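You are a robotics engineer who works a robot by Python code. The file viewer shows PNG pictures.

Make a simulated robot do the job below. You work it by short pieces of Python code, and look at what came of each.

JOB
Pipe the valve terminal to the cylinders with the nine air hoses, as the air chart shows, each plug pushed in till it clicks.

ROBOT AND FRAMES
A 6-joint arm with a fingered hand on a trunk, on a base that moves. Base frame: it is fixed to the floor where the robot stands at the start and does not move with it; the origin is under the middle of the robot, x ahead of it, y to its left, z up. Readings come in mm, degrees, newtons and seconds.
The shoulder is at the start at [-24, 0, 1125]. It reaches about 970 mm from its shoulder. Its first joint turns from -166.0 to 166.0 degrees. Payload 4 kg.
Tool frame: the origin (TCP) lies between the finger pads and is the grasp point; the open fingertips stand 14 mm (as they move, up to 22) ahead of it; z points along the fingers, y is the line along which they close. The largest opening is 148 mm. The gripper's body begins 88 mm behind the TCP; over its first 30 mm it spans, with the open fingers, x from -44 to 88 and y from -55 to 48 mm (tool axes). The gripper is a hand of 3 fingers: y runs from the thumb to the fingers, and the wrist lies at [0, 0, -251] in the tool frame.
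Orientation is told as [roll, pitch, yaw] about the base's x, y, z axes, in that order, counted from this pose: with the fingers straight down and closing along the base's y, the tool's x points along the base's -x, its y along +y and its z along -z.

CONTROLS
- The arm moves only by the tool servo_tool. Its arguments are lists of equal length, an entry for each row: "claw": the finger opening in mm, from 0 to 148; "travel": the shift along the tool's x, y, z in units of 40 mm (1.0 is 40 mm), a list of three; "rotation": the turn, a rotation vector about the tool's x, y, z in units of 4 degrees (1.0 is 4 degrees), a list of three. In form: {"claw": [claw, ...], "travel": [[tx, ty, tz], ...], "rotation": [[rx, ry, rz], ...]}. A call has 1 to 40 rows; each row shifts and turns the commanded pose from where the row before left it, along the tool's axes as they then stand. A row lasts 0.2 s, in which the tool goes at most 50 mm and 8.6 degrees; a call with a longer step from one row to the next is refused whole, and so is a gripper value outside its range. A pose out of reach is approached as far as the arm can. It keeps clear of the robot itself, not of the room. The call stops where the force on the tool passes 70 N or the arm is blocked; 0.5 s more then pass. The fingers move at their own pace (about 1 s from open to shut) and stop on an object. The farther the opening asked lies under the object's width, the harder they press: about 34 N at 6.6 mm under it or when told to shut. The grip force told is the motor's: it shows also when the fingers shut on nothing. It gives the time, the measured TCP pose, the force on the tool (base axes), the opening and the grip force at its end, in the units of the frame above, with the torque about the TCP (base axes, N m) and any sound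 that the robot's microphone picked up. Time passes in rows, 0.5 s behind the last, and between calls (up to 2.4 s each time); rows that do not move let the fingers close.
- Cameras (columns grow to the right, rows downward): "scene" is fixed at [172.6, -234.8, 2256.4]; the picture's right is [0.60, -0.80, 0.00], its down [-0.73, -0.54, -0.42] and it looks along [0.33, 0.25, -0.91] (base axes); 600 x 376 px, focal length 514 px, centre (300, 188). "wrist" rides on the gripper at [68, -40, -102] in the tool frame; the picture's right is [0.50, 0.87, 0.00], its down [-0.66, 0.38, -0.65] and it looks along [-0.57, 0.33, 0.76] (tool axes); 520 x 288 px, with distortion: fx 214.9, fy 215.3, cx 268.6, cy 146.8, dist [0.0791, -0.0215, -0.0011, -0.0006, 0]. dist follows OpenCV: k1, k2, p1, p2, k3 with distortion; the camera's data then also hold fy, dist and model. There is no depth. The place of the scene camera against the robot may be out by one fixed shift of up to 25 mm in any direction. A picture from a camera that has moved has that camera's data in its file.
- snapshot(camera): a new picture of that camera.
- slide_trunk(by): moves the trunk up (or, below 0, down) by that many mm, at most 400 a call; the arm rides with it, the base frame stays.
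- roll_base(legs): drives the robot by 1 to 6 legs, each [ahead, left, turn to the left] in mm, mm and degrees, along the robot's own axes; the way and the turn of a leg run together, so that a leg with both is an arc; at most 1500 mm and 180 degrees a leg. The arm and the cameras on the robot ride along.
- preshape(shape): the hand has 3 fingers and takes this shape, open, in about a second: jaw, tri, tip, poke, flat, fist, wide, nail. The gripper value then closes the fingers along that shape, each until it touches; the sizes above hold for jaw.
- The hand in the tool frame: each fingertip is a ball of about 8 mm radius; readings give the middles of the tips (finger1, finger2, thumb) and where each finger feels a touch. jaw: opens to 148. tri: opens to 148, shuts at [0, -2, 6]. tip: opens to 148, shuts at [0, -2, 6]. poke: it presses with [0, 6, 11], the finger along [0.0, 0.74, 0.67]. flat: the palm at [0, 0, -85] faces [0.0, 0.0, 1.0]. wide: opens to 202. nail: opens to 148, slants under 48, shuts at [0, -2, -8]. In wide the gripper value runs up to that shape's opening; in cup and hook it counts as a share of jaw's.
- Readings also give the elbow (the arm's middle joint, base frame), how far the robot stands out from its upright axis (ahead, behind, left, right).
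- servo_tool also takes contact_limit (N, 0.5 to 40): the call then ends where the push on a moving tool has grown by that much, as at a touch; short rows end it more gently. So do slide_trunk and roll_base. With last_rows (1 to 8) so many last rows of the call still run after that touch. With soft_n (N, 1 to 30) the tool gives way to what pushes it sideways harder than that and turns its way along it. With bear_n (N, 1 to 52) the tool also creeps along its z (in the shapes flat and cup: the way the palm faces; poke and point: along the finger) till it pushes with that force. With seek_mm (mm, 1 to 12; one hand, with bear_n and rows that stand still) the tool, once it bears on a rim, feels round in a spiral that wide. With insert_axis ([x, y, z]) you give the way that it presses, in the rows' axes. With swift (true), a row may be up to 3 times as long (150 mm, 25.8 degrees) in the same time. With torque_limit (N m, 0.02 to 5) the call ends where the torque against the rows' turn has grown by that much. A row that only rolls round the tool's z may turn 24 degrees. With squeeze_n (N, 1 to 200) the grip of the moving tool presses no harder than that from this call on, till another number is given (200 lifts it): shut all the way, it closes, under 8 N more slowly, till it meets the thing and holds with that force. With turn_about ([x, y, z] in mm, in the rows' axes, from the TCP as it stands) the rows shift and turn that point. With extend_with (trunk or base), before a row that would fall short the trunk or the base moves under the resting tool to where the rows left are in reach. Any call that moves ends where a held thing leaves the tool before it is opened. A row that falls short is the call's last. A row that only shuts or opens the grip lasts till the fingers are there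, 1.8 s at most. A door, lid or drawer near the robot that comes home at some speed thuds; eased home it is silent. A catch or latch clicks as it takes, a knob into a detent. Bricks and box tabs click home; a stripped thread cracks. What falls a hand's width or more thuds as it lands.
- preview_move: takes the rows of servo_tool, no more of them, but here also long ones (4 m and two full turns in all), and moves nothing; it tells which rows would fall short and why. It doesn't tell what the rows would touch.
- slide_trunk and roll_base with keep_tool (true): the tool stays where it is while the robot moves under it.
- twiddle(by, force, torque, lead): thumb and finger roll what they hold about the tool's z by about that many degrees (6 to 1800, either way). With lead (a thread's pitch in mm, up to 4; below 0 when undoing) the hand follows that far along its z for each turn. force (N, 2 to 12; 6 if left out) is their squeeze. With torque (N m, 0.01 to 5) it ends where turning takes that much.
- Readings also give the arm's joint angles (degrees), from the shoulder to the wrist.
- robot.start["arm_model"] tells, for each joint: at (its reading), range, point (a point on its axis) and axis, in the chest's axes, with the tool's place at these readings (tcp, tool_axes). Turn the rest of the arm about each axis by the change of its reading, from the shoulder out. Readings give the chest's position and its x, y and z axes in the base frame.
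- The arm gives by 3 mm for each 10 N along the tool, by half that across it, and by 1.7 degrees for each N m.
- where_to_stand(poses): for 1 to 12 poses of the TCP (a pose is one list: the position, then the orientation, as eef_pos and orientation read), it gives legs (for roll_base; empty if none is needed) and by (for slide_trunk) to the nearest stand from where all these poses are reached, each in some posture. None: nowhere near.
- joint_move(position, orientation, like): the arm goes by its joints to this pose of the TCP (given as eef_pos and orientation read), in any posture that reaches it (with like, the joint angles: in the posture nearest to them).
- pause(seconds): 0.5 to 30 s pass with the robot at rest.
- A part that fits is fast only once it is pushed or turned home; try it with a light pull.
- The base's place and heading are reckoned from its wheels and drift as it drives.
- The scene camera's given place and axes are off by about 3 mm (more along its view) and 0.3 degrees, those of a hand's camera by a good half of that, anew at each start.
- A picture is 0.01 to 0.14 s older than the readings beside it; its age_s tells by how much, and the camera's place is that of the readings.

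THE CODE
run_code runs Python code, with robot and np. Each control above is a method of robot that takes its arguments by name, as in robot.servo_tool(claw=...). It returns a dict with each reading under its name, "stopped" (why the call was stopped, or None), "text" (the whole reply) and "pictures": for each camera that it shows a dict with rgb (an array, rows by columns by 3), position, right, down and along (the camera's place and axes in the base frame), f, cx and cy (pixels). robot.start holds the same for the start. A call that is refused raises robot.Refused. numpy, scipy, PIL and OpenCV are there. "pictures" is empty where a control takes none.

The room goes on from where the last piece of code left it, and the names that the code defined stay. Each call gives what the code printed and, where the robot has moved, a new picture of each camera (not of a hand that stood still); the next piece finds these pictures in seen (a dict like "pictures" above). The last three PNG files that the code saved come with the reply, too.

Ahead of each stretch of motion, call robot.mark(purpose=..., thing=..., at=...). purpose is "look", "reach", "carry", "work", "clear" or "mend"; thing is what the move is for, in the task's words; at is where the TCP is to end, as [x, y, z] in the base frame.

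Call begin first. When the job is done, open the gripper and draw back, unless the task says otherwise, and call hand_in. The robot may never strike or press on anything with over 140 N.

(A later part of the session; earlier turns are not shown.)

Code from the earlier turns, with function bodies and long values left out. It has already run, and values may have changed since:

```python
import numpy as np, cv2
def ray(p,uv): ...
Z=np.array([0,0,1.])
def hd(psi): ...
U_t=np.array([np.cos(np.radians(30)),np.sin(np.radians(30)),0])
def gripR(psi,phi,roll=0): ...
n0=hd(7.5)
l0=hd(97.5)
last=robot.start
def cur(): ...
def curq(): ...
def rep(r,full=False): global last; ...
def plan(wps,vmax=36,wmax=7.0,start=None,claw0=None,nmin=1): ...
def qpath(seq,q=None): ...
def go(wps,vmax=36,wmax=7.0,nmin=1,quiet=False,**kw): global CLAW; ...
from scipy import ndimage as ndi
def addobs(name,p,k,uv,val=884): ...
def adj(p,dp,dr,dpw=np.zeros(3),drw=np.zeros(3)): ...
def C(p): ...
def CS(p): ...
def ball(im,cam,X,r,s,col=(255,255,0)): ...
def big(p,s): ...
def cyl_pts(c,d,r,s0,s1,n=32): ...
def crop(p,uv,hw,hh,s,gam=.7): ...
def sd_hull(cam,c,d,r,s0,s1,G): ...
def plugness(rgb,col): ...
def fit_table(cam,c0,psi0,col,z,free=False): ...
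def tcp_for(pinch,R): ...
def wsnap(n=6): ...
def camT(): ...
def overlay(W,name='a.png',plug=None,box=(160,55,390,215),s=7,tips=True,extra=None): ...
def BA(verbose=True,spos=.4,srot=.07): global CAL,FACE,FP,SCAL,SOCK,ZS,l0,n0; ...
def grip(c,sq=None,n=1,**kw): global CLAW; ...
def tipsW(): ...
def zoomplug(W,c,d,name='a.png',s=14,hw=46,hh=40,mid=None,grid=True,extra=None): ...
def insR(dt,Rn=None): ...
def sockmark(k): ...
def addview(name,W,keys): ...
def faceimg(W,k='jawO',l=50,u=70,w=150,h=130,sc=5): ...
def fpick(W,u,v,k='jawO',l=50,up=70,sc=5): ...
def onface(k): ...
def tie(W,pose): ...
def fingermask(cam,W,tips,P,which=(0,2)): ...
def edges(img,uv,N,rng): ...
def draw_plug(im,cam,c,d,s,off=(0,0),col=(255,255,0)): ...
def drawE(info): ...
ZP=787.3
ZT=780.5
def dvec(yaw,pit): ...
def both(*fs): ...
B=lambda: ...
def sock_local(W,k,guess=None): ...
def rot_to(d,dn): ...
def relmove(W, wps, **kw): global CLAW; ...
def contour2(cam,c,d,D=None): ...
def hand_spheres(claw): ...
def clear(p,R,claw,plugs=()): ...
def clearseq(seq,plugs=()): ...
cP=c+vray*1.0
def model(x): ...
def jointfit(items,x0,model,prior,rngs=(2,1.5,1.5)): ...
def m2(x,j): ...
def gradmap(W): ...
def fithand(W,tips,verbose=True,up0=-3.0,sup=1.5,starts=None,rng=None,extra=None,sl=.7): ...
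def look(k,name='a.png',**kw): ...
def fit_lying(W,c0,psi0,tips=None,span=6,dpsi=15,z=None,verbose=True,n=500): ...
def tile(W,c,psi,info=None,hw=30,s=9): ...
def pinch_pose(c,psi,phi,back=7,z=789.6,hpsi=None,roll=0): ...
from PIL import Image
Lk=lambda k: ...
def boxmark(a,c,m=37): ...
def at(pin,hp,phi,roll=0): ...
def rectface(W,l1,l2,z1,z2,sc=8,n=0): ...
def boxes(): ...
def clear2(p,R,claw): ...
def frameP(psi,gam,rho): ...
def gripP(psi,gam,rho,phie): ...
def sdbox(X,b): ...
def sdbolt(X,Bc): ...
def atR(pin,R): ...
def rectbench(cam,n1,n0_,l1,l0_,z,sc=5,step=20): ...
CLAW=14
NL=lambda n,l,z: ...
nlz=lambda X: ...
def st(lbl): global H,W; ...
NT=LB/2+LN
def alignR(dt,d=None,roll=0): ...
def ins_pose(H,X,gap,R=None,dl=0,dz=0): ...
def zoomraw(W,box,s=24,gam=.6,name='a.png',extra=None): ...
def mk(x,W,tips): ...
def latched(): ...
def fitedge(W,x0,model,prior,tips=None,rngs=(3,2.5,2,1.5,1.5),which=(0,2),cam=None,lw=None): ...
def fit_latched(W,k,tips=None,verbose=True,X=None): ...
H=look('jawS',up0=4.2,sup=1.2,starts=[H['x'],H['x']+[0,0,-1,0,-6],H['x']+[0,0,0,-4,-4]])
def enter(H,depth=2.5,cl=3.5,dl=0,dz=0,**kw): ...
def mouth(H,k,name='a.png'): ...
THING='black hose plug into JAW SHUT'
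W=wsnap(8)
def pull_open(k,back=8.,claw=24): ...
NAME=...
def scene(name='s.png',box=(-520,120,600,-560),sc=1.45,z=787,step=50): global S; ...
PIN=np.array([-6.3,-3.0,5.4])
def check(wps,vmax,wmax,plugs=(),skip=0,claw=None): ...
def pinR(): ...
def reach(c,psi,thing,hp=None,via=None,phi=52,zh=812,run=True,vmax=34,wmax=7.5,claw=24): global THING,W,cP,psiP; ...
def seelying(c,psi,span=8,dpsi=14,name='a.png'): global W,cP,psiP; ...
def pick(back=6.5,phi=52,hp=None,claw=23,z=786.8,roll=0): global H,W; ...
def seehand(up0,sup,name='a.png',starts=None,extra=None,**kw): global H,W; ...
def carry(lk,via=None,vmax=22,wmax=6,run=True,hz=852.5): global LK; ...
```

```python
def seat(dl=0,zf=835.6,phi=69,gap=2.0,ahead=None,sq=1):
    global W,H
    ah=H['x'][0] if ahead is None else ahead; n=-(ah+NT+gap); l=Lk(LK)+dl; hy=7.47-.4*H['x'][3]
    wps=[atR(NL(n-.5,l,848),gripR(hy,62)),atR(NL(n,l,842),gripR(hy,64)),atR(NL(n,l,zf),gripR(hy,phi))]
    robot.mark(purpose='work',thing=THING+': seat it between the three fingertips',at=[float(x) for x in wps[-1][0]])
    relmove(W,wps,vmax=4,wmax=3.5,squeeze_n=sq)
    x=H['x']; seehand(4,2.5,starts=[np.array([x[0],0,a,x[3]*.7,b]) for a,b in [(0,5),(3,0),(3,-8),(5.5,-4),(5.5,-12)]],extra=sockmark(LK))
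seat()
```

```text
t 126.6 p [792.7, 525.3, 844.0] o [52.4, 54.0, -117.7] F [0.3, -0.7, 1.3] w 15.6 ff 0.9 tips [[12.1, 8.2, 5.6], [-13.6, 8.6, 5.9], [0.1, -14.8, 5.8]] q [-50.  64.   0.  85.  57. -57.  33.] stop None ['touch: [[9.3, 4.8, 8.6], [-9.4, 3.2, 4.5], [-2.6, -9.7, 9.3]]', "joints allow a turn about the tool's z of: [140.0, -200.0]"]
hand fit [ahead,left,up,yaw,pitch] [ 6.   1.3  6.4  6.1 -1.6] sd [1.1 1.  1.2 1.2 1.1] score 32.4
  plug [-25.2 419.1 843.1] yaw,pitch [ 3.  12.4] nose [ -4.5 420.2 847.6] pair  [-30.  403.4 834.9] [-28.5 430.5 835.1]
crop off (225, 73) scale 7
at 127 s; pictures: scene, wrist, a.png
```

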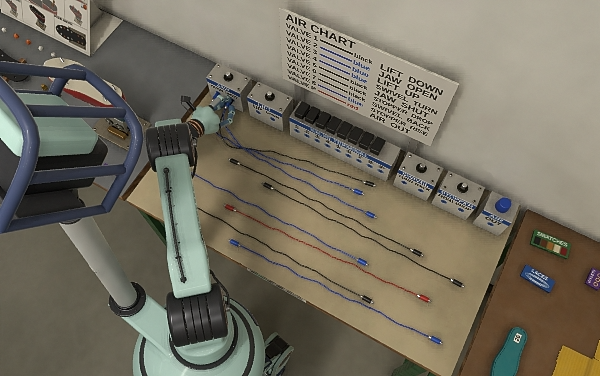

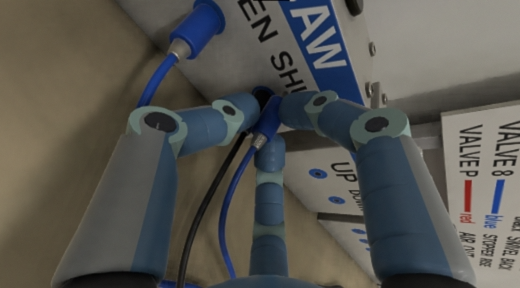

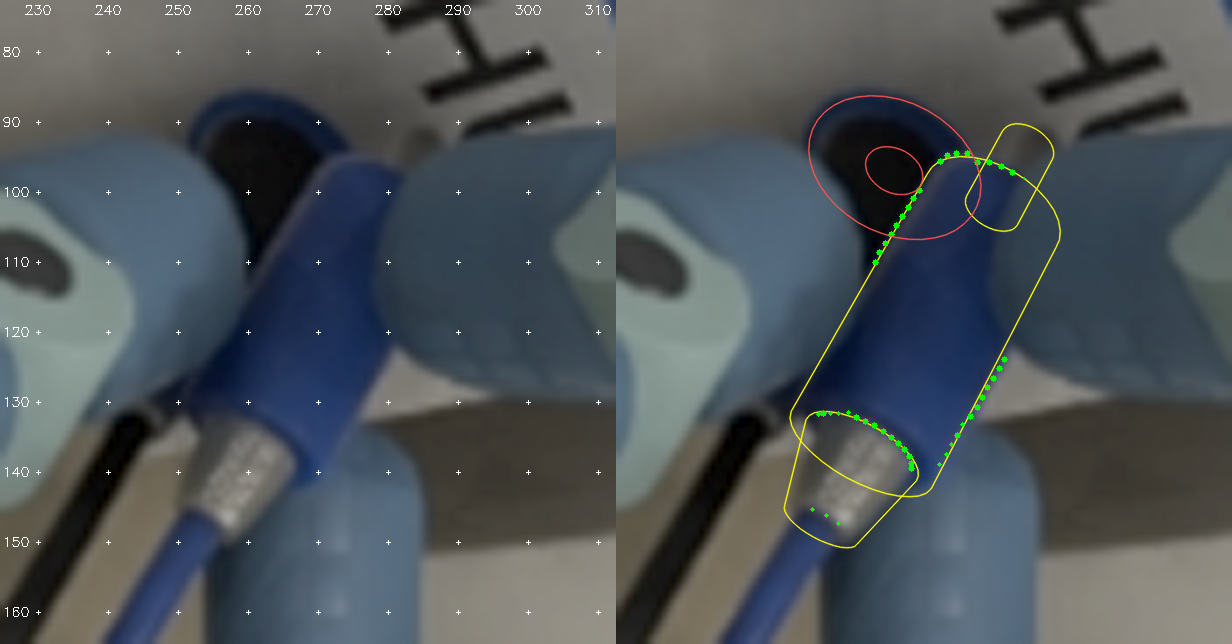

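```python
def firm(dl=0,dz=.8,sq=17):
    global CLAW
    p,R=cur(); t=R.T@(l0*dl+Z*dz)/40
    rep(robot.servo_tool(claw=[0,0],travel=[[float(x) for x in t],[0,0,0]],rotation=[[0,0,0]]*2,squeeze_n=sq)); CLAW=0
    x=H['x']; seehand(min(x[2],5),1.8,name='b.png',starts=[np.array([x[0],0,a,x[3],x[4]+b]) for a,b in [(4.5,0),(4.5,-6),(5.5,-12),(3,-10)]])
def tosocket(k,run=True,vmax=20,gap=5):
    global H,W
    p,R=W['pose']; Pf,Rf=ins_pose(H,SOCK[k],gap,dz=1.4); dlt=(Pf-p)@l0; s=np.sign(dlt)
    top=max(p[2]+11,Pf[2]+21)
    a=p-n0*4; a[2]=p[2]+10; b=Pf-l0*s*min(18,abs(dlt)*.35)-n0*1.5; b[2]=top-1
    wps=[(a,R),(b,Rf),(Pf+Z*4,Rf),(Pf,Rf)]
    ok=check(wps,vmax,6,latched(),skip=1,claw=11)
    if not(ok and run): return ok
    robot.mark(purpose='carry',thing=THING,at=[float(x) for x in Pf])
    go(wps,vmax=vmax,wmax=6); x=H['x']
    H=look(k,up0=x[2],sup=1.2,starts=[x,x+[0,0,-1,0,-6],x+[0,0,0,-4,-4],x+[0,0,0,3,-3]]); W=H['W']; return True
firm(dl=1.5)
```

```text
t 127.5 p [792.3, 527.4, 844.0] o [52.5, 54.0, -117.8] F [0.5, -0.1, 1.1] w 16.0 ff 11.3 tips [[11.0, 5.8, 4.0], [-11.8, 6.5, 4.5], [0.2, -12.5, 4.0]] q [-50.  64.   0.  85.  57. -57.  33.] stop None ['touch: [[6.9, 3.9, 6.9], [-7.2, 2.8, 3.0], [-0.7, -7.9, 3.7]]', "joints allow a turn about the tool's z of: [140.0, -200.0]"]
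hand fit [ahead,left,up,yaw,pitch] [  6.5   0.5   4.6   7.6 -11.7] sd [0.9 0.7 0.7 0.8 0.7] score 26.8
  plug [-24.7 419.7 842. ] yaw,pitch [4.  2.3] nose [ -3.5 421.2 842.8] pair  [-31.1 408.3 835.9] [-29.9 430.7 836.9]
crop off (224, 73) scale 7
at 127 s; pictures: scene, wrist, b.png
```

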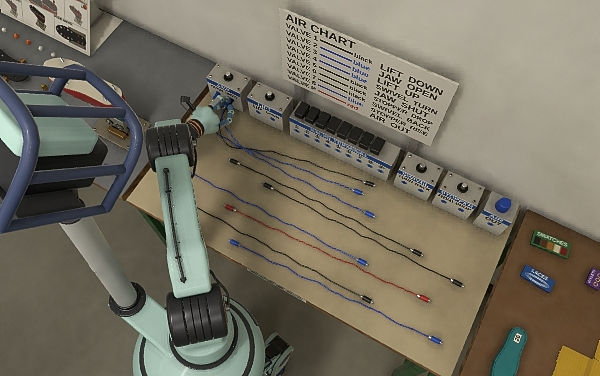

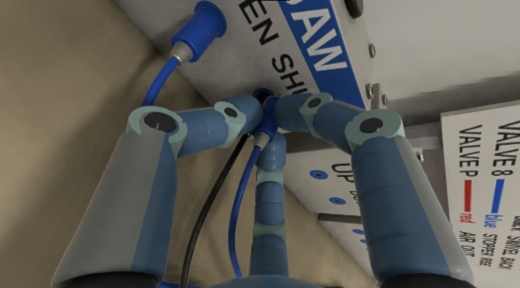

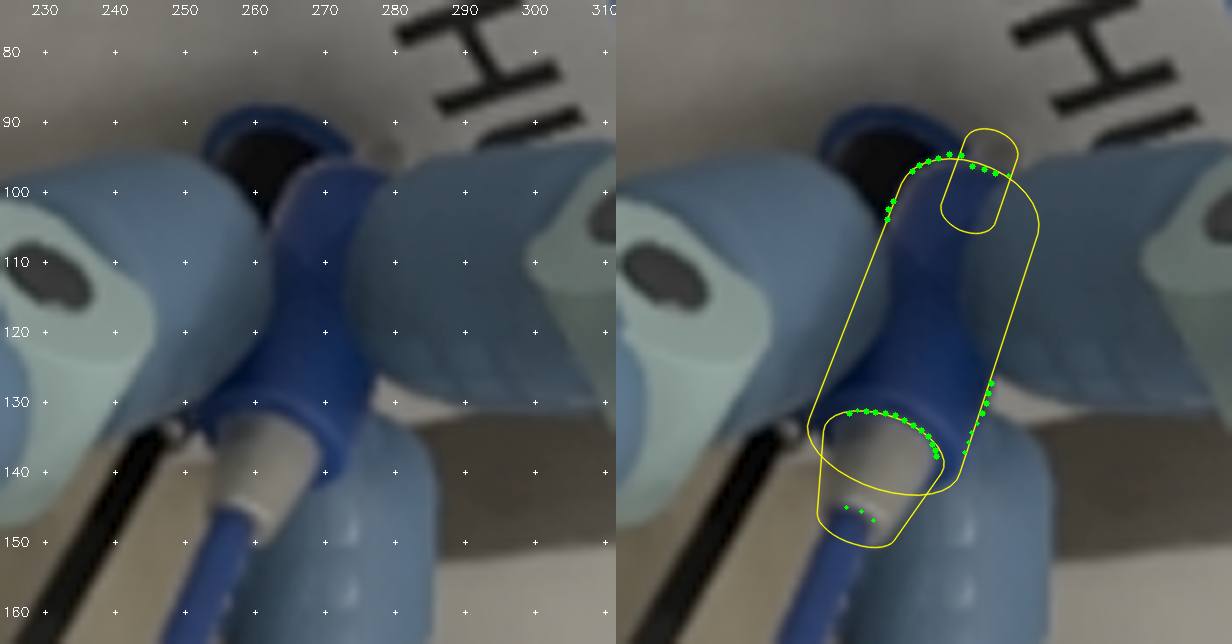

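```python
tosocket('liftU')
```

```text
path rows 8 ikerr 0.0 j5max -57 dq 3 q end [-43.  59.  97.  51. -58.  41.] box (14.8, 'f10', 5) table (36.3, 'th1', 6) plugs (3.6, 'th1', 0) OK
t 129.5 p [803.8, 426.3, 836.4] o [49.8, 53.0, -124.1] F [-0.5, 1.1, 0.1] w 15.9 ff 12.0 tips [[10.0, 6.0, 4.0], [-11.8, 6.5, 4.5], [0.2, -12.5, 4.0]] q [-43.  59.   0.  98.  50. -59.  42.] stop None ['touch: [[5.0, 2.4, 6.9], [-7.0, 3.0, 3.4], [-1.4, -8.5, 4.1]]', "joints allow a turn about the tool's z of: [130.0, -210.0]"]
  err [ 0.4 -0.7  2. ] [ 0.1 -0.4 -0.1] rows 8
hand fit [ahead,left,up,yaw,pitch] [  6.6   0.3   4.1   3.6 -11.1] sd [0.7 0.6 0.6 0.7 0.6] score 27.3
crop off (230, 65) scale 10
socket local off [ 0.5  0.3 -0.2] 35 | nose - socket [-5.7 -3.3  3.8] yaw,pitch [-4.1  1. ]
at 130 s; pictures: scene, wrist, a.png
```

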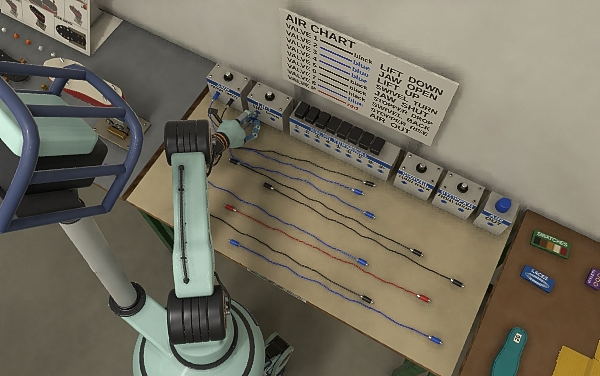

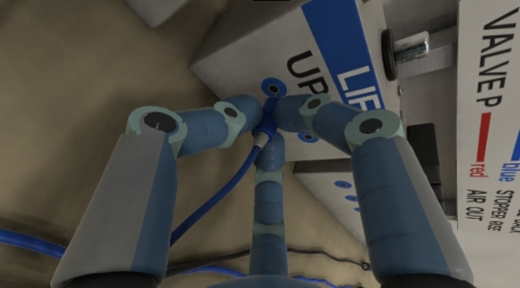

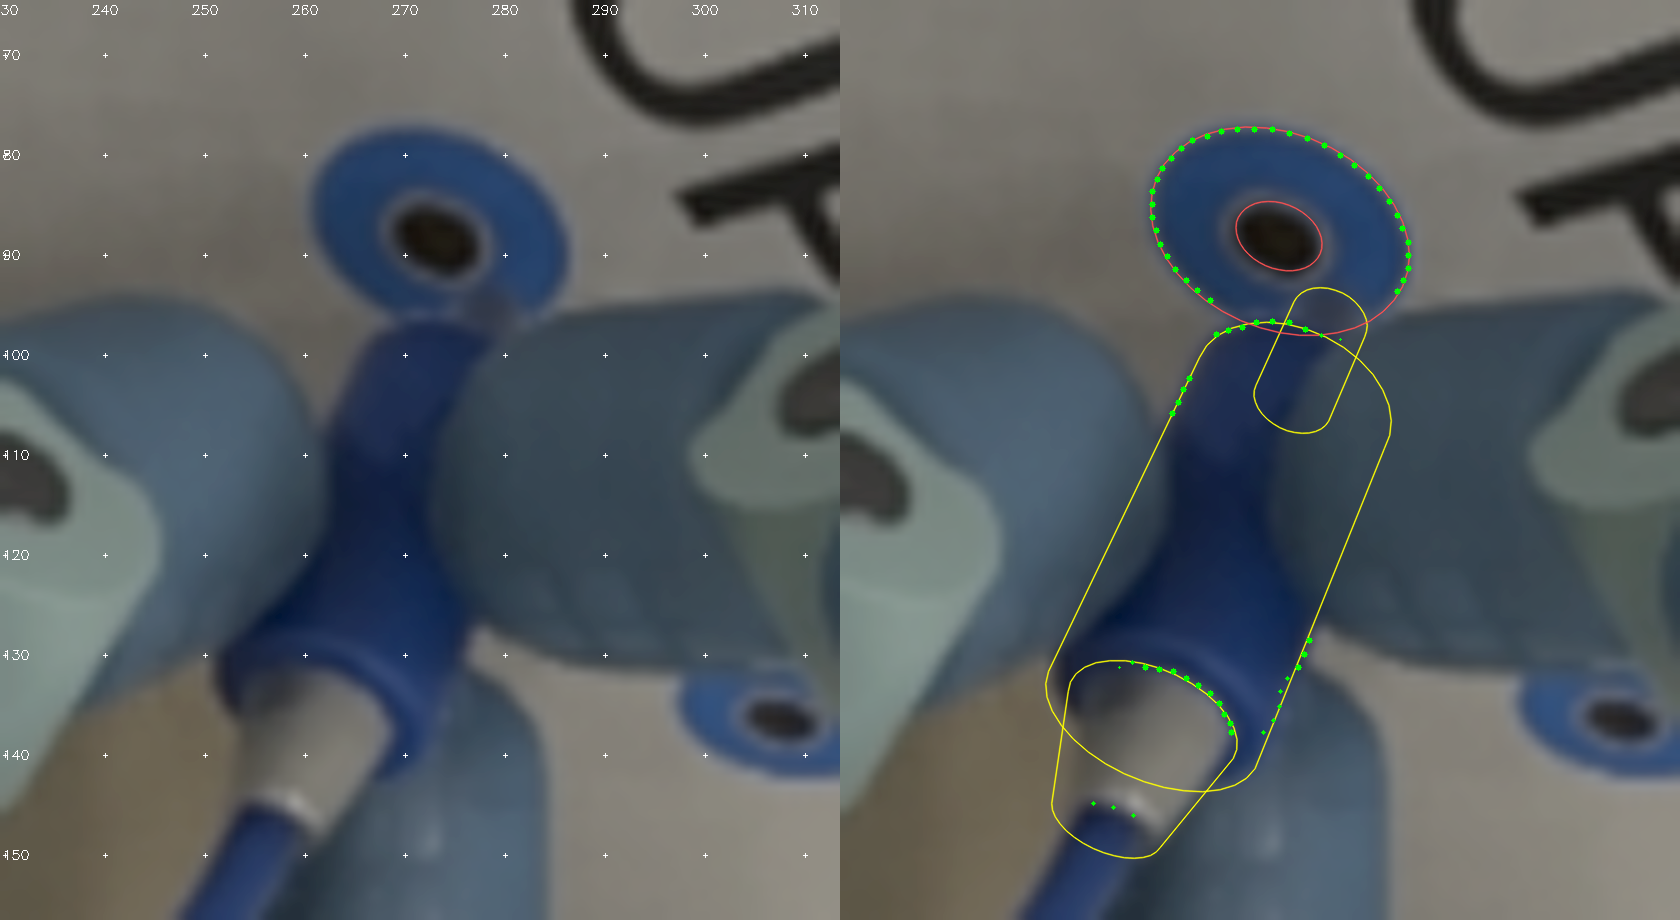

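```python
enter(H); W,X=mouth(H,'liftU')
```

```text
t 131.8 p [809.8, 427.8, 834.8] o [48.7, 52.3, -120.7] F [0.0, -0.1, 1.1] w 16.2 ff 17.1 tips [[9.4, 5.3, 3.9], [-10.6, 5.7, 3.5], [-0.2, -14.5, 5.8]] q [-42.  59.   0.  98.  45. -56.  43.] stop stopped in row 6: the force on the tool changed by as much as was asked; the commanded pose now lies on the row's line, as far along as the tool got ['touch: [[6.4, 3.3, 8.1], [-8.0, 2.3, 3.3], [-0.8, -9.1, 3.9]]', "joints allow a turn about the tool's z of: [130.0, -210.0]", "stopped in row 6: the force on the tool changed by as much as was asked; the commanded pose now lies on the row's line, as far along as the tool got"]
nose-socket (grip assumed unchanged) [0.2 0.4 0.7] 24
at 132 s; pictures: scene, wrist, a.png
```

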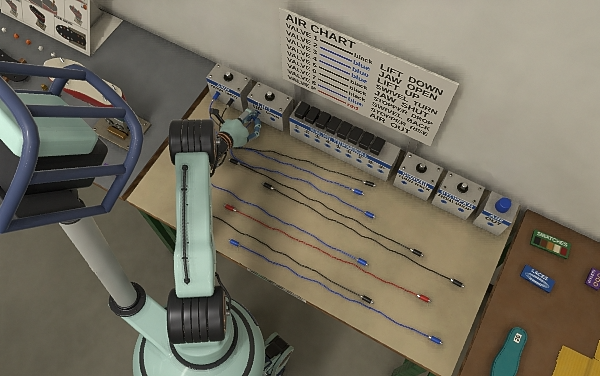

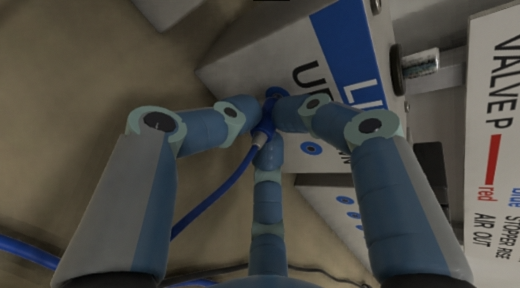

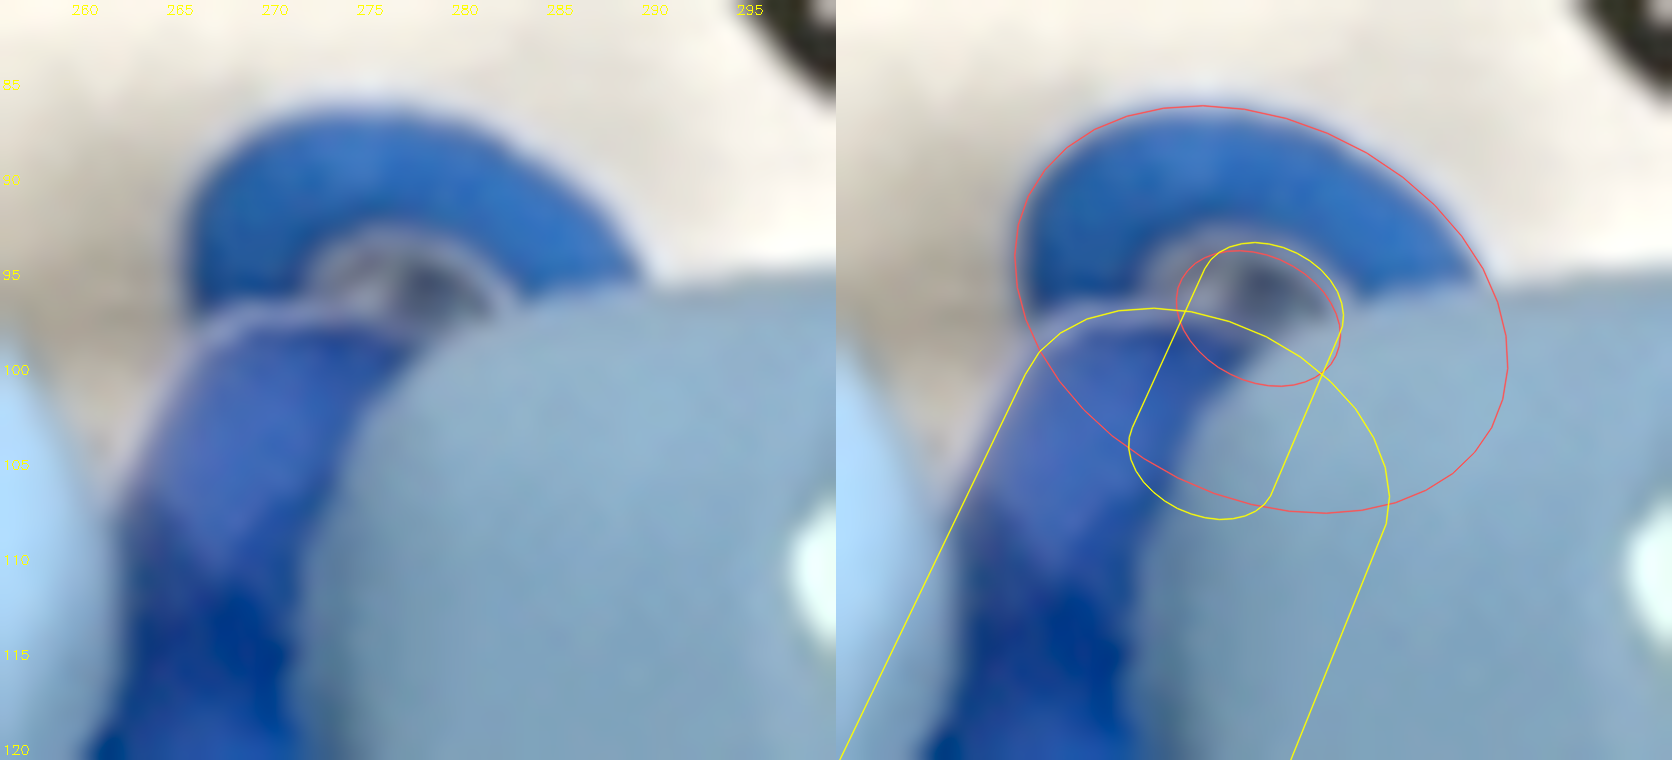

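```python
def push(k,dist=14,dl=0,dz=0,cl=21,X=None):
    global W
    p,R=cur(); robot.mark(purpose='work',thing='press the plug home in '+NAME[k],at=[float(x) for x in p+n0*8])
    relmove(dict(pose=(p,R)),[(p+n0*dist+l0*dl+Z*dz,R)],vmax=3,wmax=4,contact_limit=cl)
    snapd='snap' in last['text'] or 'click' in last['text']; print('advanced',(cur()[0]-p)@B(),'snap',snapd)
    if X is not None: SOCK[k]=.5*(SOCK[k]+X)
    if snapd:
        f=-np.array(last['contact_force'])@n0; return pull_open(k,back=max(3,f*.42+3.8))
    return False
if push('liftU',X=X): scene()
```

```text
t 133.4 p [817.3, 430.6, 833.2] o [48.9, 52.2, -120.7] F [-12.9, -2.4, 7.1] w 16.0 ff 17.0 tips [[9.9, 5.2, 3.6], [-11.0, 5.0, 4.1], [-0.2, -14.5, 5.8]] q [-41.  59.   0.  97.  44. -55.  42.] stop None ['touch: [[6.5, 2.9, 10.3], [-8.7, 2.0, 2.4], [-0.9, -8.8, 4.4]]', "joints allow a turn about the tool's z of: [130.0, -210.0]", 'heard: snap']
advanced [ 7.8  1.8 -1.6] snap True
t 134.5 p [816.4, 430.5, 832.1] o [48.8, 52.4, -120.7] F [3.5, 1.0, 2.7] w 16.3 ff 16.9 tips [[10.2, 5.2, 3.9], [-10.8, 5.9, 3.9], [0.4, -13.3, 4.7]] q [-41.  59.   0.  97.  44. -56.  42.] stop None ['touch: [[6.1, 2.9, 7.3], [-7.2, 2.2, 4.0], [-1.1, -9.7, 4.7]]', "joints allow a turn about the tool's z of: [130.0, -210.0]"]
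pull 3.6 N, moved -0.9
t 136.2 p [816.2, 430.6, 832.1] o [48.9, 52.5, -120.6] F [-0.1, 0.1, 0.1] w 22.8 ff 0.0 tips [[15.7, 8.3, 5.6], [-16.1, 8.5, 4.5], [-0.4, -19.1, 6.3]] q [-41.  59.   0.  97.  44. -56.  42.] stop None ['mean force: [0.36, -0.07, 0.68]', "joints allow a turn about the tool's z of: [130.0, -210.0]"]
at 136 s; pictures: scene, wrist, s.png
```

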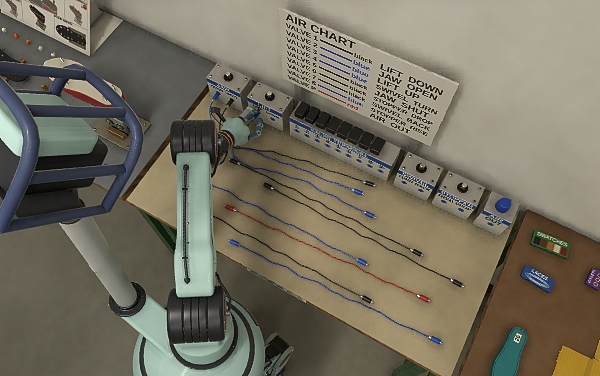

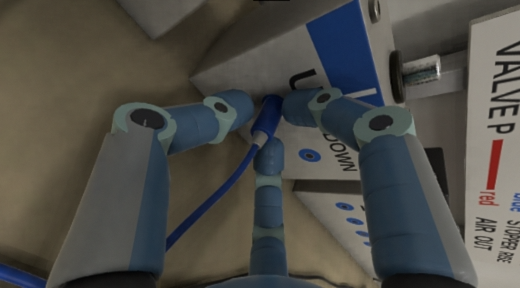

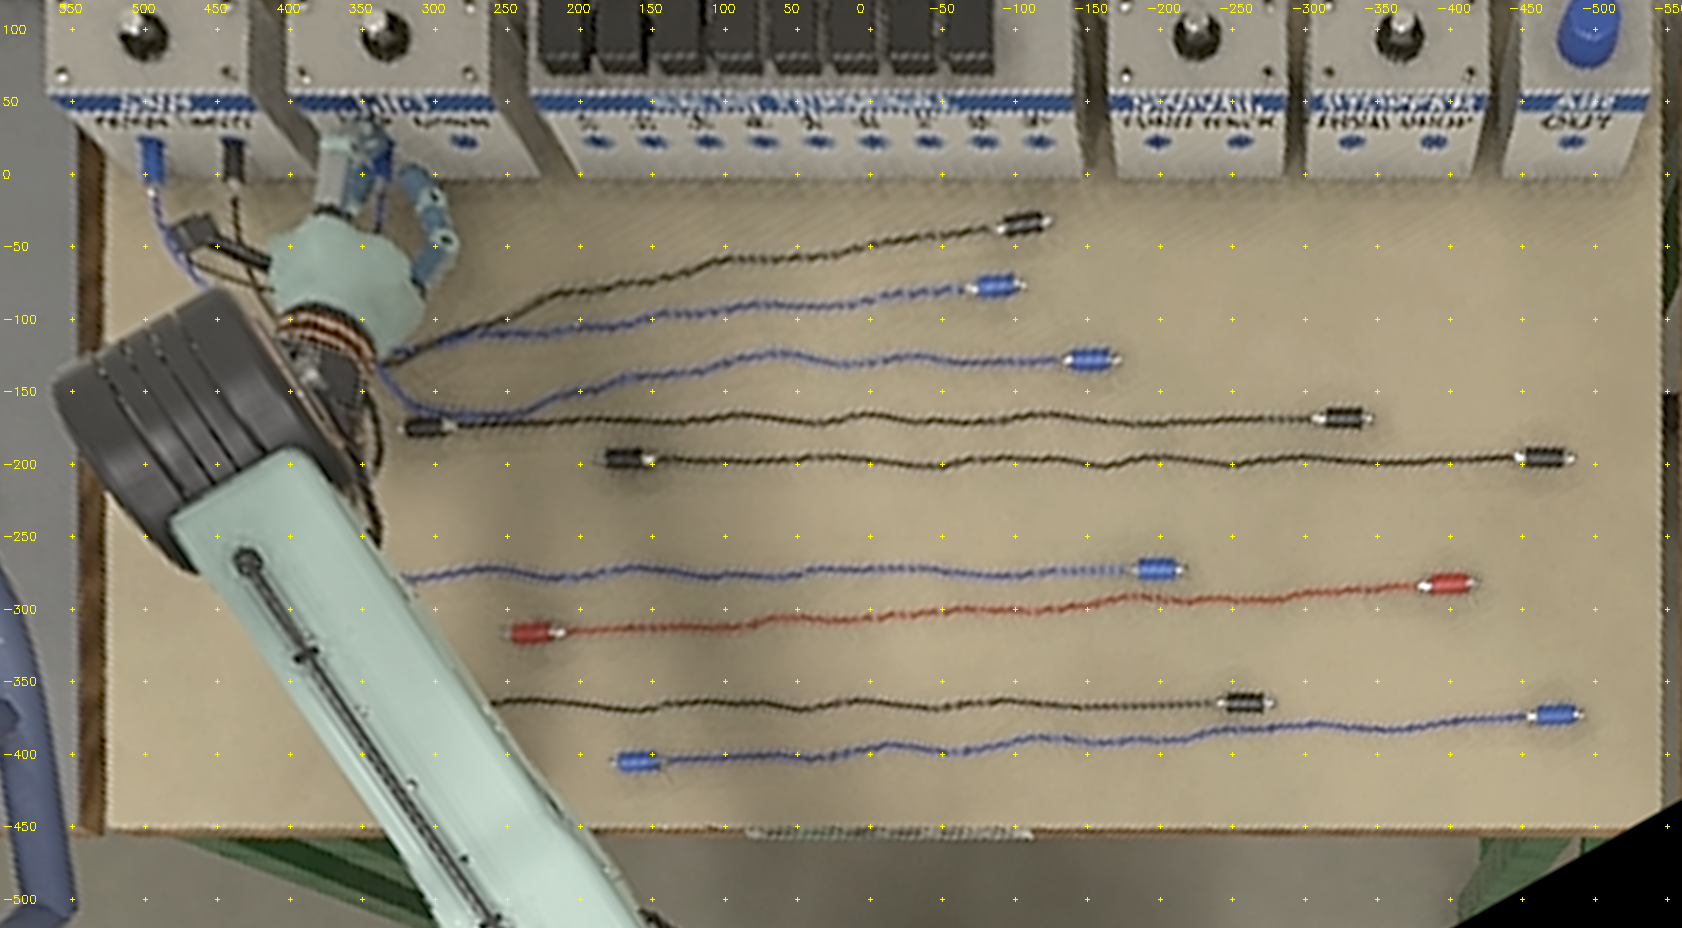

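```python
def tosocket(k,run=True,vmax=20,gap=5):
    global H,W
    p,R=W['pose']; Pf,Rf=ins_pose(H,SOCK[k],gap); dlt=(Pf-p)@l0; s=np.sign(dlt)
    top=max(p[2]+11,Pf[2]+22)
    a=p-n0*4; a[2]=p[2]+10; b=Pf-l0*s*min(18,abs(dlt)*.3)-n0*1.5; b[2]=top-1
    wps=[(a,R),(b,Rf),(Pf+Z*5,Rf),(Pf,Rf)]
    ok=check(wps,vmax,6,latched(),skip=1,claw=11)
    if not(ok and run): return ok
    robot.mark(purpose='carry',thing=THING,at=[float(x) for x in Pf])
    go(wps,vmax=vmax,wmax=6); x=H['x']
    H=look(k,up0=x[2],sup=1.2,starts=[x,x+[0,0,-1,0,-6],x+[0,0,0,-4,-4],x+[0,0,0,3,-3]]); W=H['W']; return True
reach(NL(-174,305,ZP),97.5,'black hose plug for LIFT DOWN',claw=30,zh=815)
Image.fromarray(rectbench(C(W),-90,-230,380,200,ZT+2,6,10)).save('b.png')
```

```text
path rows 15 ikerr 0.0 j5max -45 dq 13 q end [ -13.   50.  104. -100.  -51.   84.] box (18.6, 'f10', 0) table (21.9, 'th0', 13) plugs (12.9, 'f20', 0) OK
t 139.7 p [660.7, 384.4, 824.8] o [32.4, 43.3, -39.4] F [-0.3, 0.2, 0.0] w 29.7 ff 0.1 tips [[19.8, 11.4, 6.2], [-20.1, 12.6, 6.4], [0.4, -22.7, 5.9]] q [ -13.   50.    0.  104. -100.  -51.   84.] stop None ["joints allow a turn about the tool's z of: [80.0, -250.0]"]
  err [-1.5 -1.   1. ] [0.  0.3 0.1] rows 15
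lying [665.3 394.9 100.2] sd [0.1 0.1 0.5] score 43.5 from face 175.2
nlz [-175.2  305.1  787.3] diff to guess [-1.2  0.1  0. ] 2.7
at 140 s; pictures: scene, wrist, a.png, b.png
```

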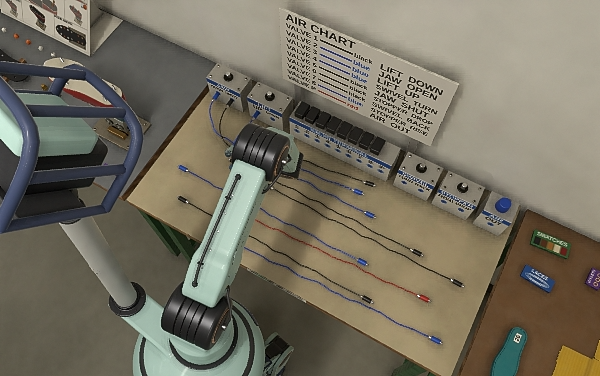

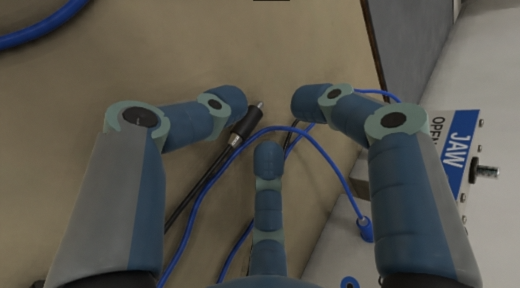

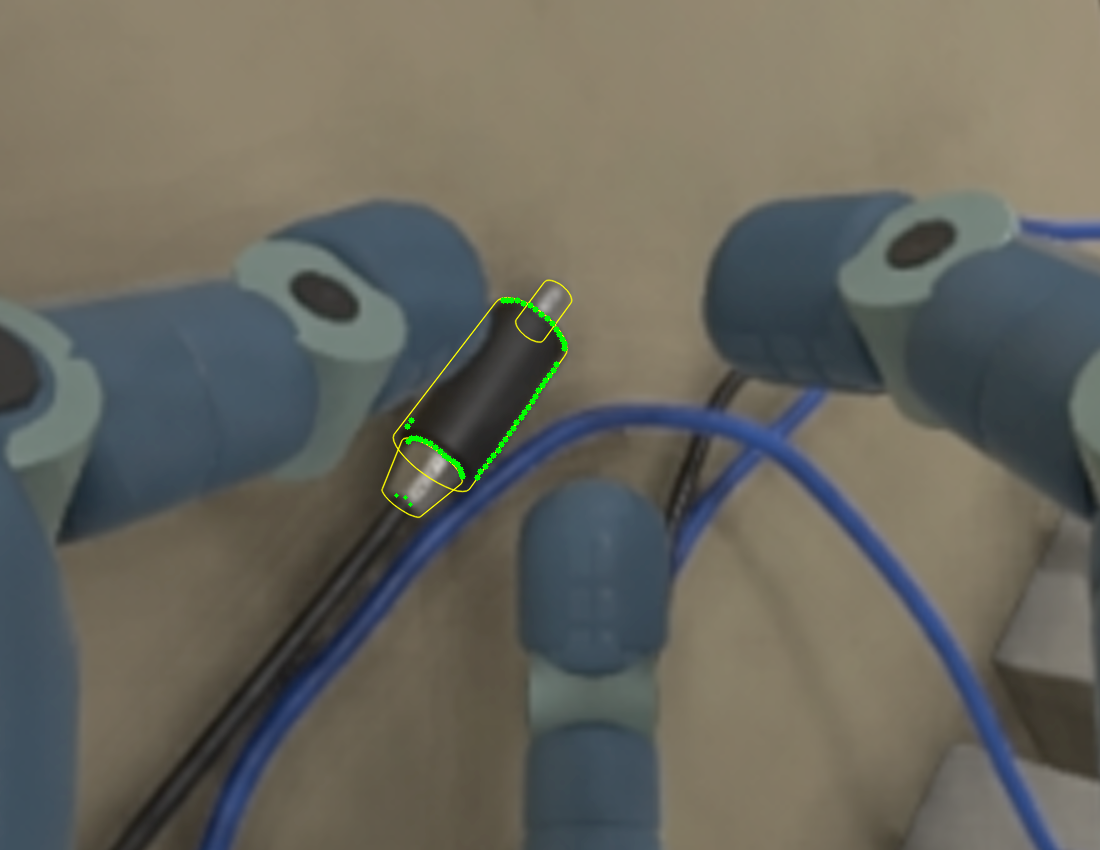

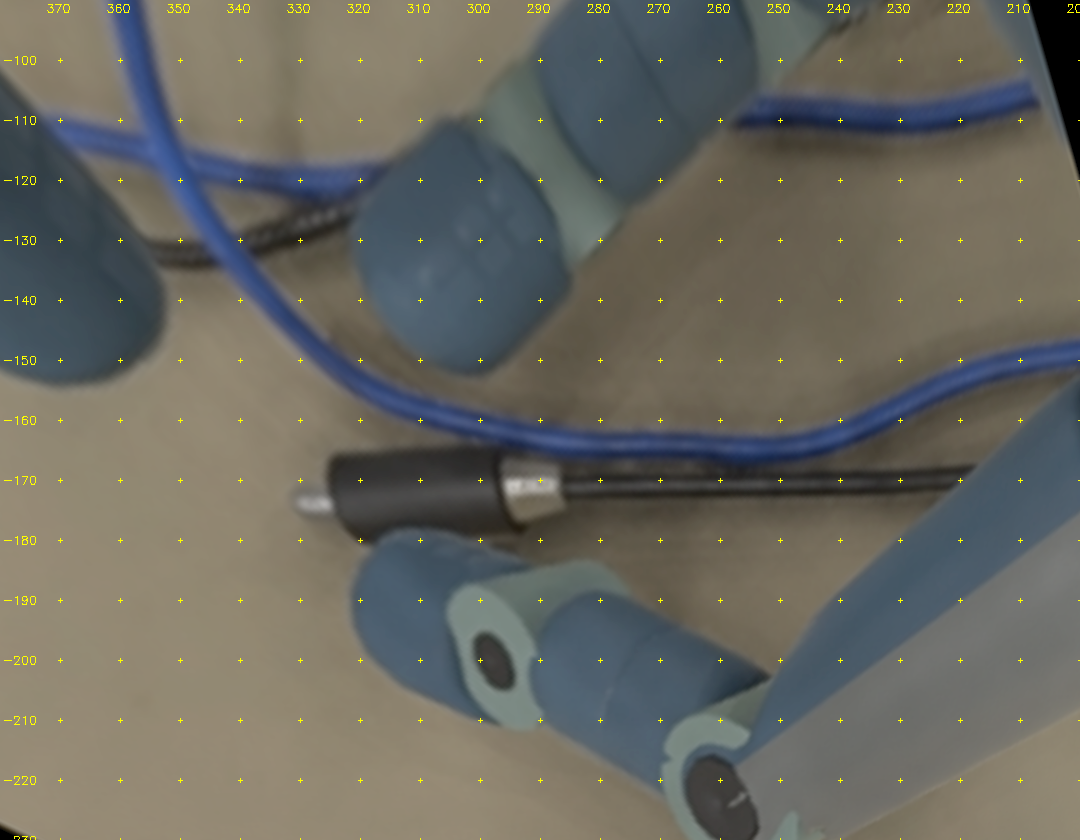

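```python
P,Rg=pinch_pose(cP,psiP,52,back=7.5,z=786.6)
side=hd(psiP-90)*3
robot.mark(purpose='reach',thing=THING,at=[float(x) for x in P])
relmove(W,[(P+Z*16+side,Rg,30),(P+Z*4+side,Rg,30),(P+Z*1.5+side*.4,Rg,24),(P,Rg,20)],vmax=7,wmax=4)
grip(14,4); seehand(-2.4,1.2)
```

```text
t 142.0 p [666.2, 390.1, 799.0] o [32.2, 43.1, -37.1] F [-0.3, 0.0, 1.2] w 22.1 ff 4.8 tips [[10.2, 5.6, 3.2], [-11.3, 8.0, 3.8], [0.2, -15.1, 4.4]] q [ -14.   54.    0.   99. -102.  -52.   84.] stop stopped in row 7: the held thing left the tool; the commanded pose is now the measured one ['touch: [-, [-9.6, 1.8, 5.5], [-4.0, -10.2, 5.1]]', "joints allow a turn about the tool's z of: [80.0, -250.0]", 'stopped in row 7: the held thing left the tool; the commanded pose is now the measured one']
t 142.8 p [666.3, 389.9, 799.3] o [32.2, 43.1, -37.1] F [-0.3, -0.1, 2.2] w 19.1 ff 3.1 tips [[11.6, 6.9, 4.2], [-12.2, 8.5, 4.0], [-0.1, -15.3, 4.8]] q [ -14.   54.    0.   99. -103.  -52.   84.] stop None ['mean force: [-0.57, -0.33, 1.63]', 'touch: [-, [-10.7, 1.8, 6.4], [-3.5, -9.6, 5.9]]', "joints allow a turn about the tool's z of: [80.0, -250.0]"]
hand fit [ahead,left,up,yaw,pitch] [10.6  0.  -4.2 -3.   0.8] sd [0.6 0.6 0.9 0.8 0.8] score 26.3
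  plug [-174.9  308.5  785.7] yaw,pitch [89.6 -2.4] nose [-174.7  329.8  784.8] pair  [-161.5  299.8  791.8] [-188.1  298.4  790.3]
crop off (219, 72) scale 7
at 143 s; pictures: scene, wrist, a.png
```

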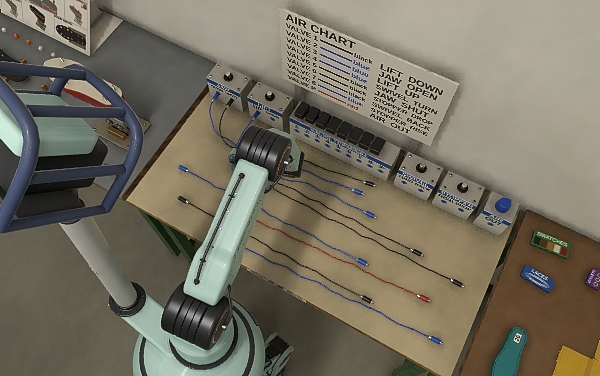

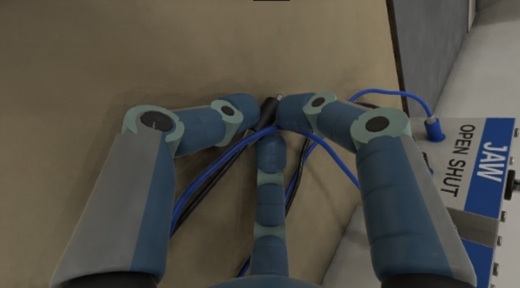

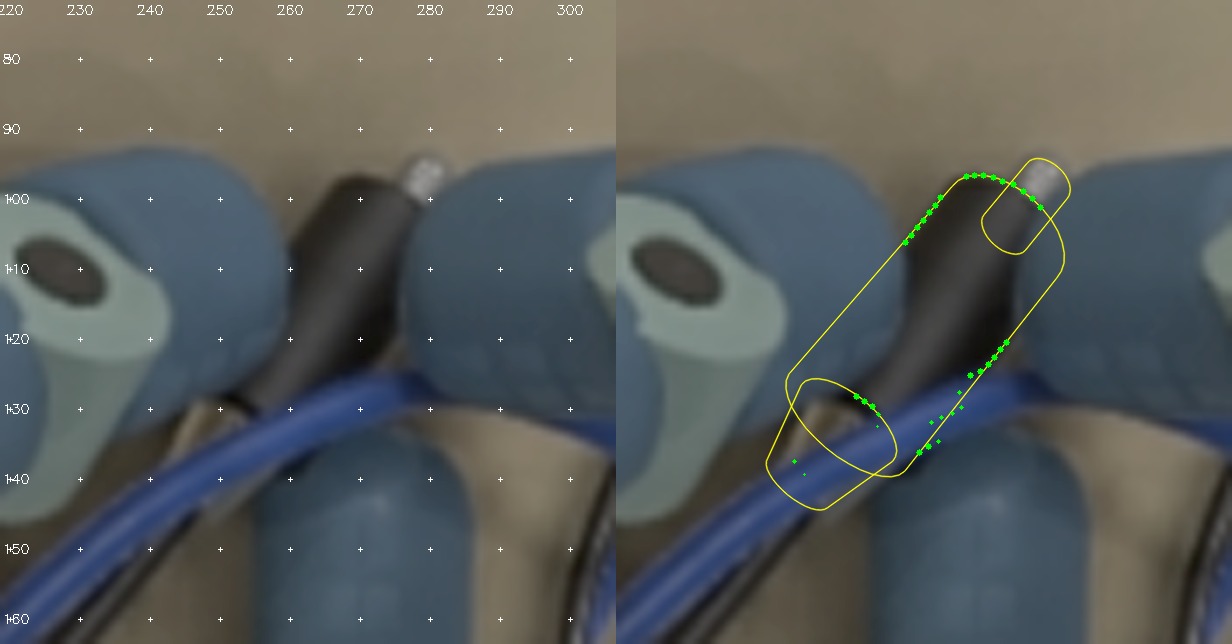

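```python
p,R=W['pose']
robot.mark(purpose='mend',thing='free the blue hose from the fingers',at=[float(x) for x in p+Z*24])
grip(34,5)
relmove(dict(pose=(p,R)),[(p+n0*6+Z*3,R,34),(p+n0*7+Z*16-l0*3,R,34),(p+Z*26-n0*3+l0*2,R,28)],vmax=8,wmax=4)
seelying(cP,psiP)
Image.fromarray(rectbench(C(W),-90,-230,380,200,ZT+2,6,10)).save('b.png')
```

```text
t 144.1 p [666.6, 388.9, 799.3] o [32.4, 43.2, -36.9] F [0.9, 1.1, 7.9] w 37.1 ff 5.0 tips [[21.4, 11.9, 5.1], [-20.5, 11.6, 5.1], [0.0, -23.3, 3.8]] q [ -14.   54.    0.   99. -103.  -52.   85.] stop None ['mean force: [0.85, 0.66, 3.89]', 'touch: [-, [-27.4, 10.7, 9.9], [-4.9, -23.9, 13.1]]', "joints allow a turn about the tool's z of: [80.0, -250.0]"]
t 144.9 p [668.0, 389.1, 800.8] o [32.1, 43.2, -37.1] F [1.7, -0.4, 5.3] w 33.2 ff 0.0 tips [[22.1, 11.9, 5.7], [-20.5, 13.7, 6.2], [-0.1, -22.0, 4.6]] q [ -14.   54.    0.   99. -103.  -52.   85.] stop stopped in row 2: the held thing left the tool; the commanded pose is now the measured one ['touch: [-, [-28.1, 11.7, 10.1], [-5.3, -24.0, 14.1]]', "joints allow a turn about the tool's z of: [80.0, -250.0]", 'stopped in row 2: the held thing left the tool; the commanded pose is now the measured one']
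lying [663.4 395.8 101.1] sd [0.1 0.1 0.4] score 41.8 from face 177.0
nlz [-177.   306.2  787.3] diff to guess [-1.8  1.1  0. ] 0.9
at 145 s; pictures: scene, wrist, a.png, b.png
```

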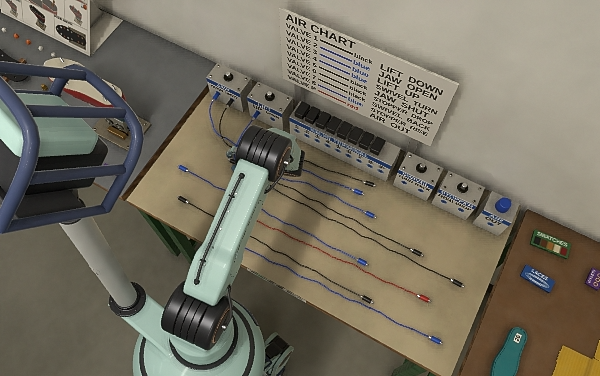

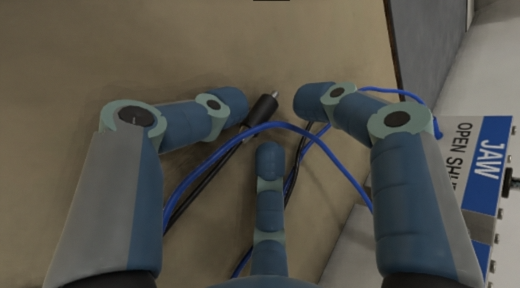

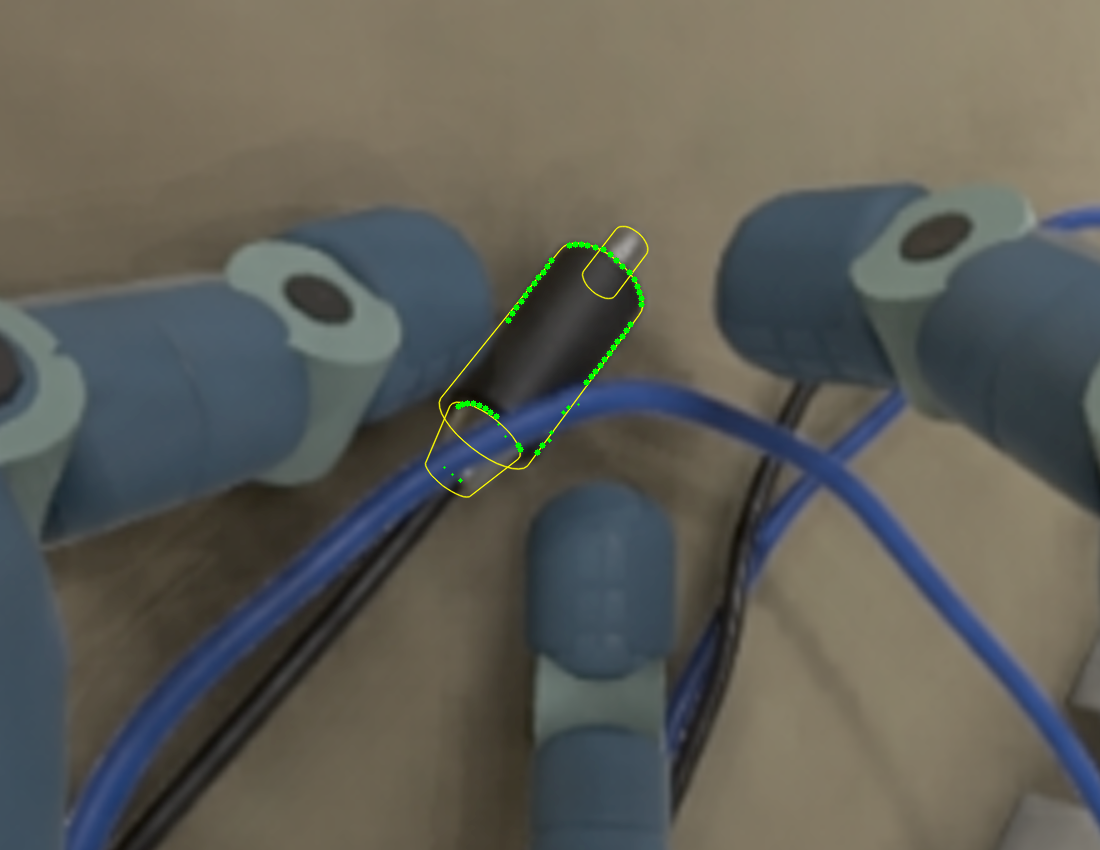

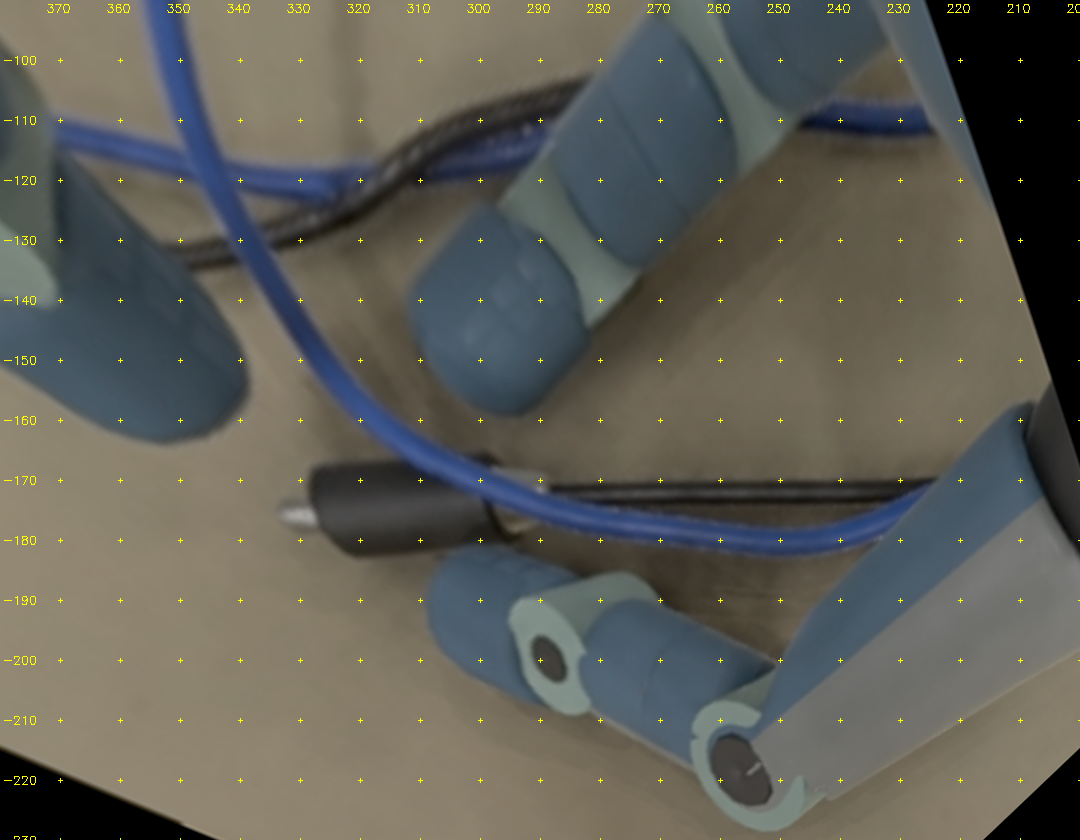

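```python
Wb=wsnap(20); cam=C(Wb)
def hosewidth(W,uv,dirn):
    cam=C(W); uv=np.array(uv,float); t=np.array(dirn,float); t/=np.linalg.norm(t); nn=np.array([-t[1],t[0]]); s=np.arange(-12,12.01,.1)
    img=W['rgb'].astype(float); ch=img[...,2]-img[...,0]
    pr=np.mean([ndi.map_coordinates(ch,[(uv+t*k)[1]+s*nn[1],(uv+t*k)[0]+s*nn[0]],order=3) for k in (-1,0,1)],0)
    i=np.argmax(ndi.gaussian_filter1d(pr,10)*(abs(s)<5)); bg=np.median(np.r_[pr[:15],pr[-15:]]); h=(pr[i]+bg)/2-(pr[i]-bg)*.1
    a=i
    while pr[a]>h: a-=1
    b=i
    while pr[b]>h: b+=1
    ra,rb=[ray(cam,uv+nn*s[j]) for j in (a,b)]; ra=np.array(ra)[-3:] if np.ndim(ra)==1 else ra[-1]; rb=np.array(rb)[-3:] if np.ndim(rb)==1 else rb[-1]
    ra/=np.linalg.norm(ra); rb/=np.linalg.norm(rb); return np.arccos(ra@rb),(ra+rb)/np.linalg.norm(ra+rb)
P5=lambda x,y:(150+x/5-.4,45+y/5-.4)
an,r_=hosewidth(Wb,P5(868,428),(1,-.9)); dist=(782.5-cam['position'][2])/r_[2]; print('reference dia',an*dist); D=an*dist
for x,y,t in [(120,750,(1,-1.6)),(230,630,(1,-.8)),(350,525,(1,-.8)),(690,405,(1,.3)),(950,575,(1,1.15)),(1050,710,(1,1.5))]:
    an,r_=hosewidth(Wb,P5(x,y),t); print((x,y),nlz(cam['position']+r_*D/an),nlz(cam['position']+r_*4/an))
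print(nlz(tipsW()))
```

```text
reference dia 4.483857821848216
(120, 750) [-173.8  241.4  771.2] [-180.3  241.1  784.2]
(230, 630) [-178.4  256.9  779.8] [-184.4  255.   791.9]
(350, 525) [-176.8  274.6  781.1] [-183.   270.7  793.1]
(690, 405) [-160.9  315.   796.6] [-168.8  306.8  807. ]
(950, 575) [-109.2  330.4  807.3] [-122.7  320.5  816.5]
(1050, 710) [-74.8 333.5 814. ] [-92.  323.2 822.4]
[[-174.9  318.9  817. ]
 [-151.2  298.1  788.2]
 [-192.2  294.8  789.4]]
at 145 s; pictures: none, as the robot has not moved
```

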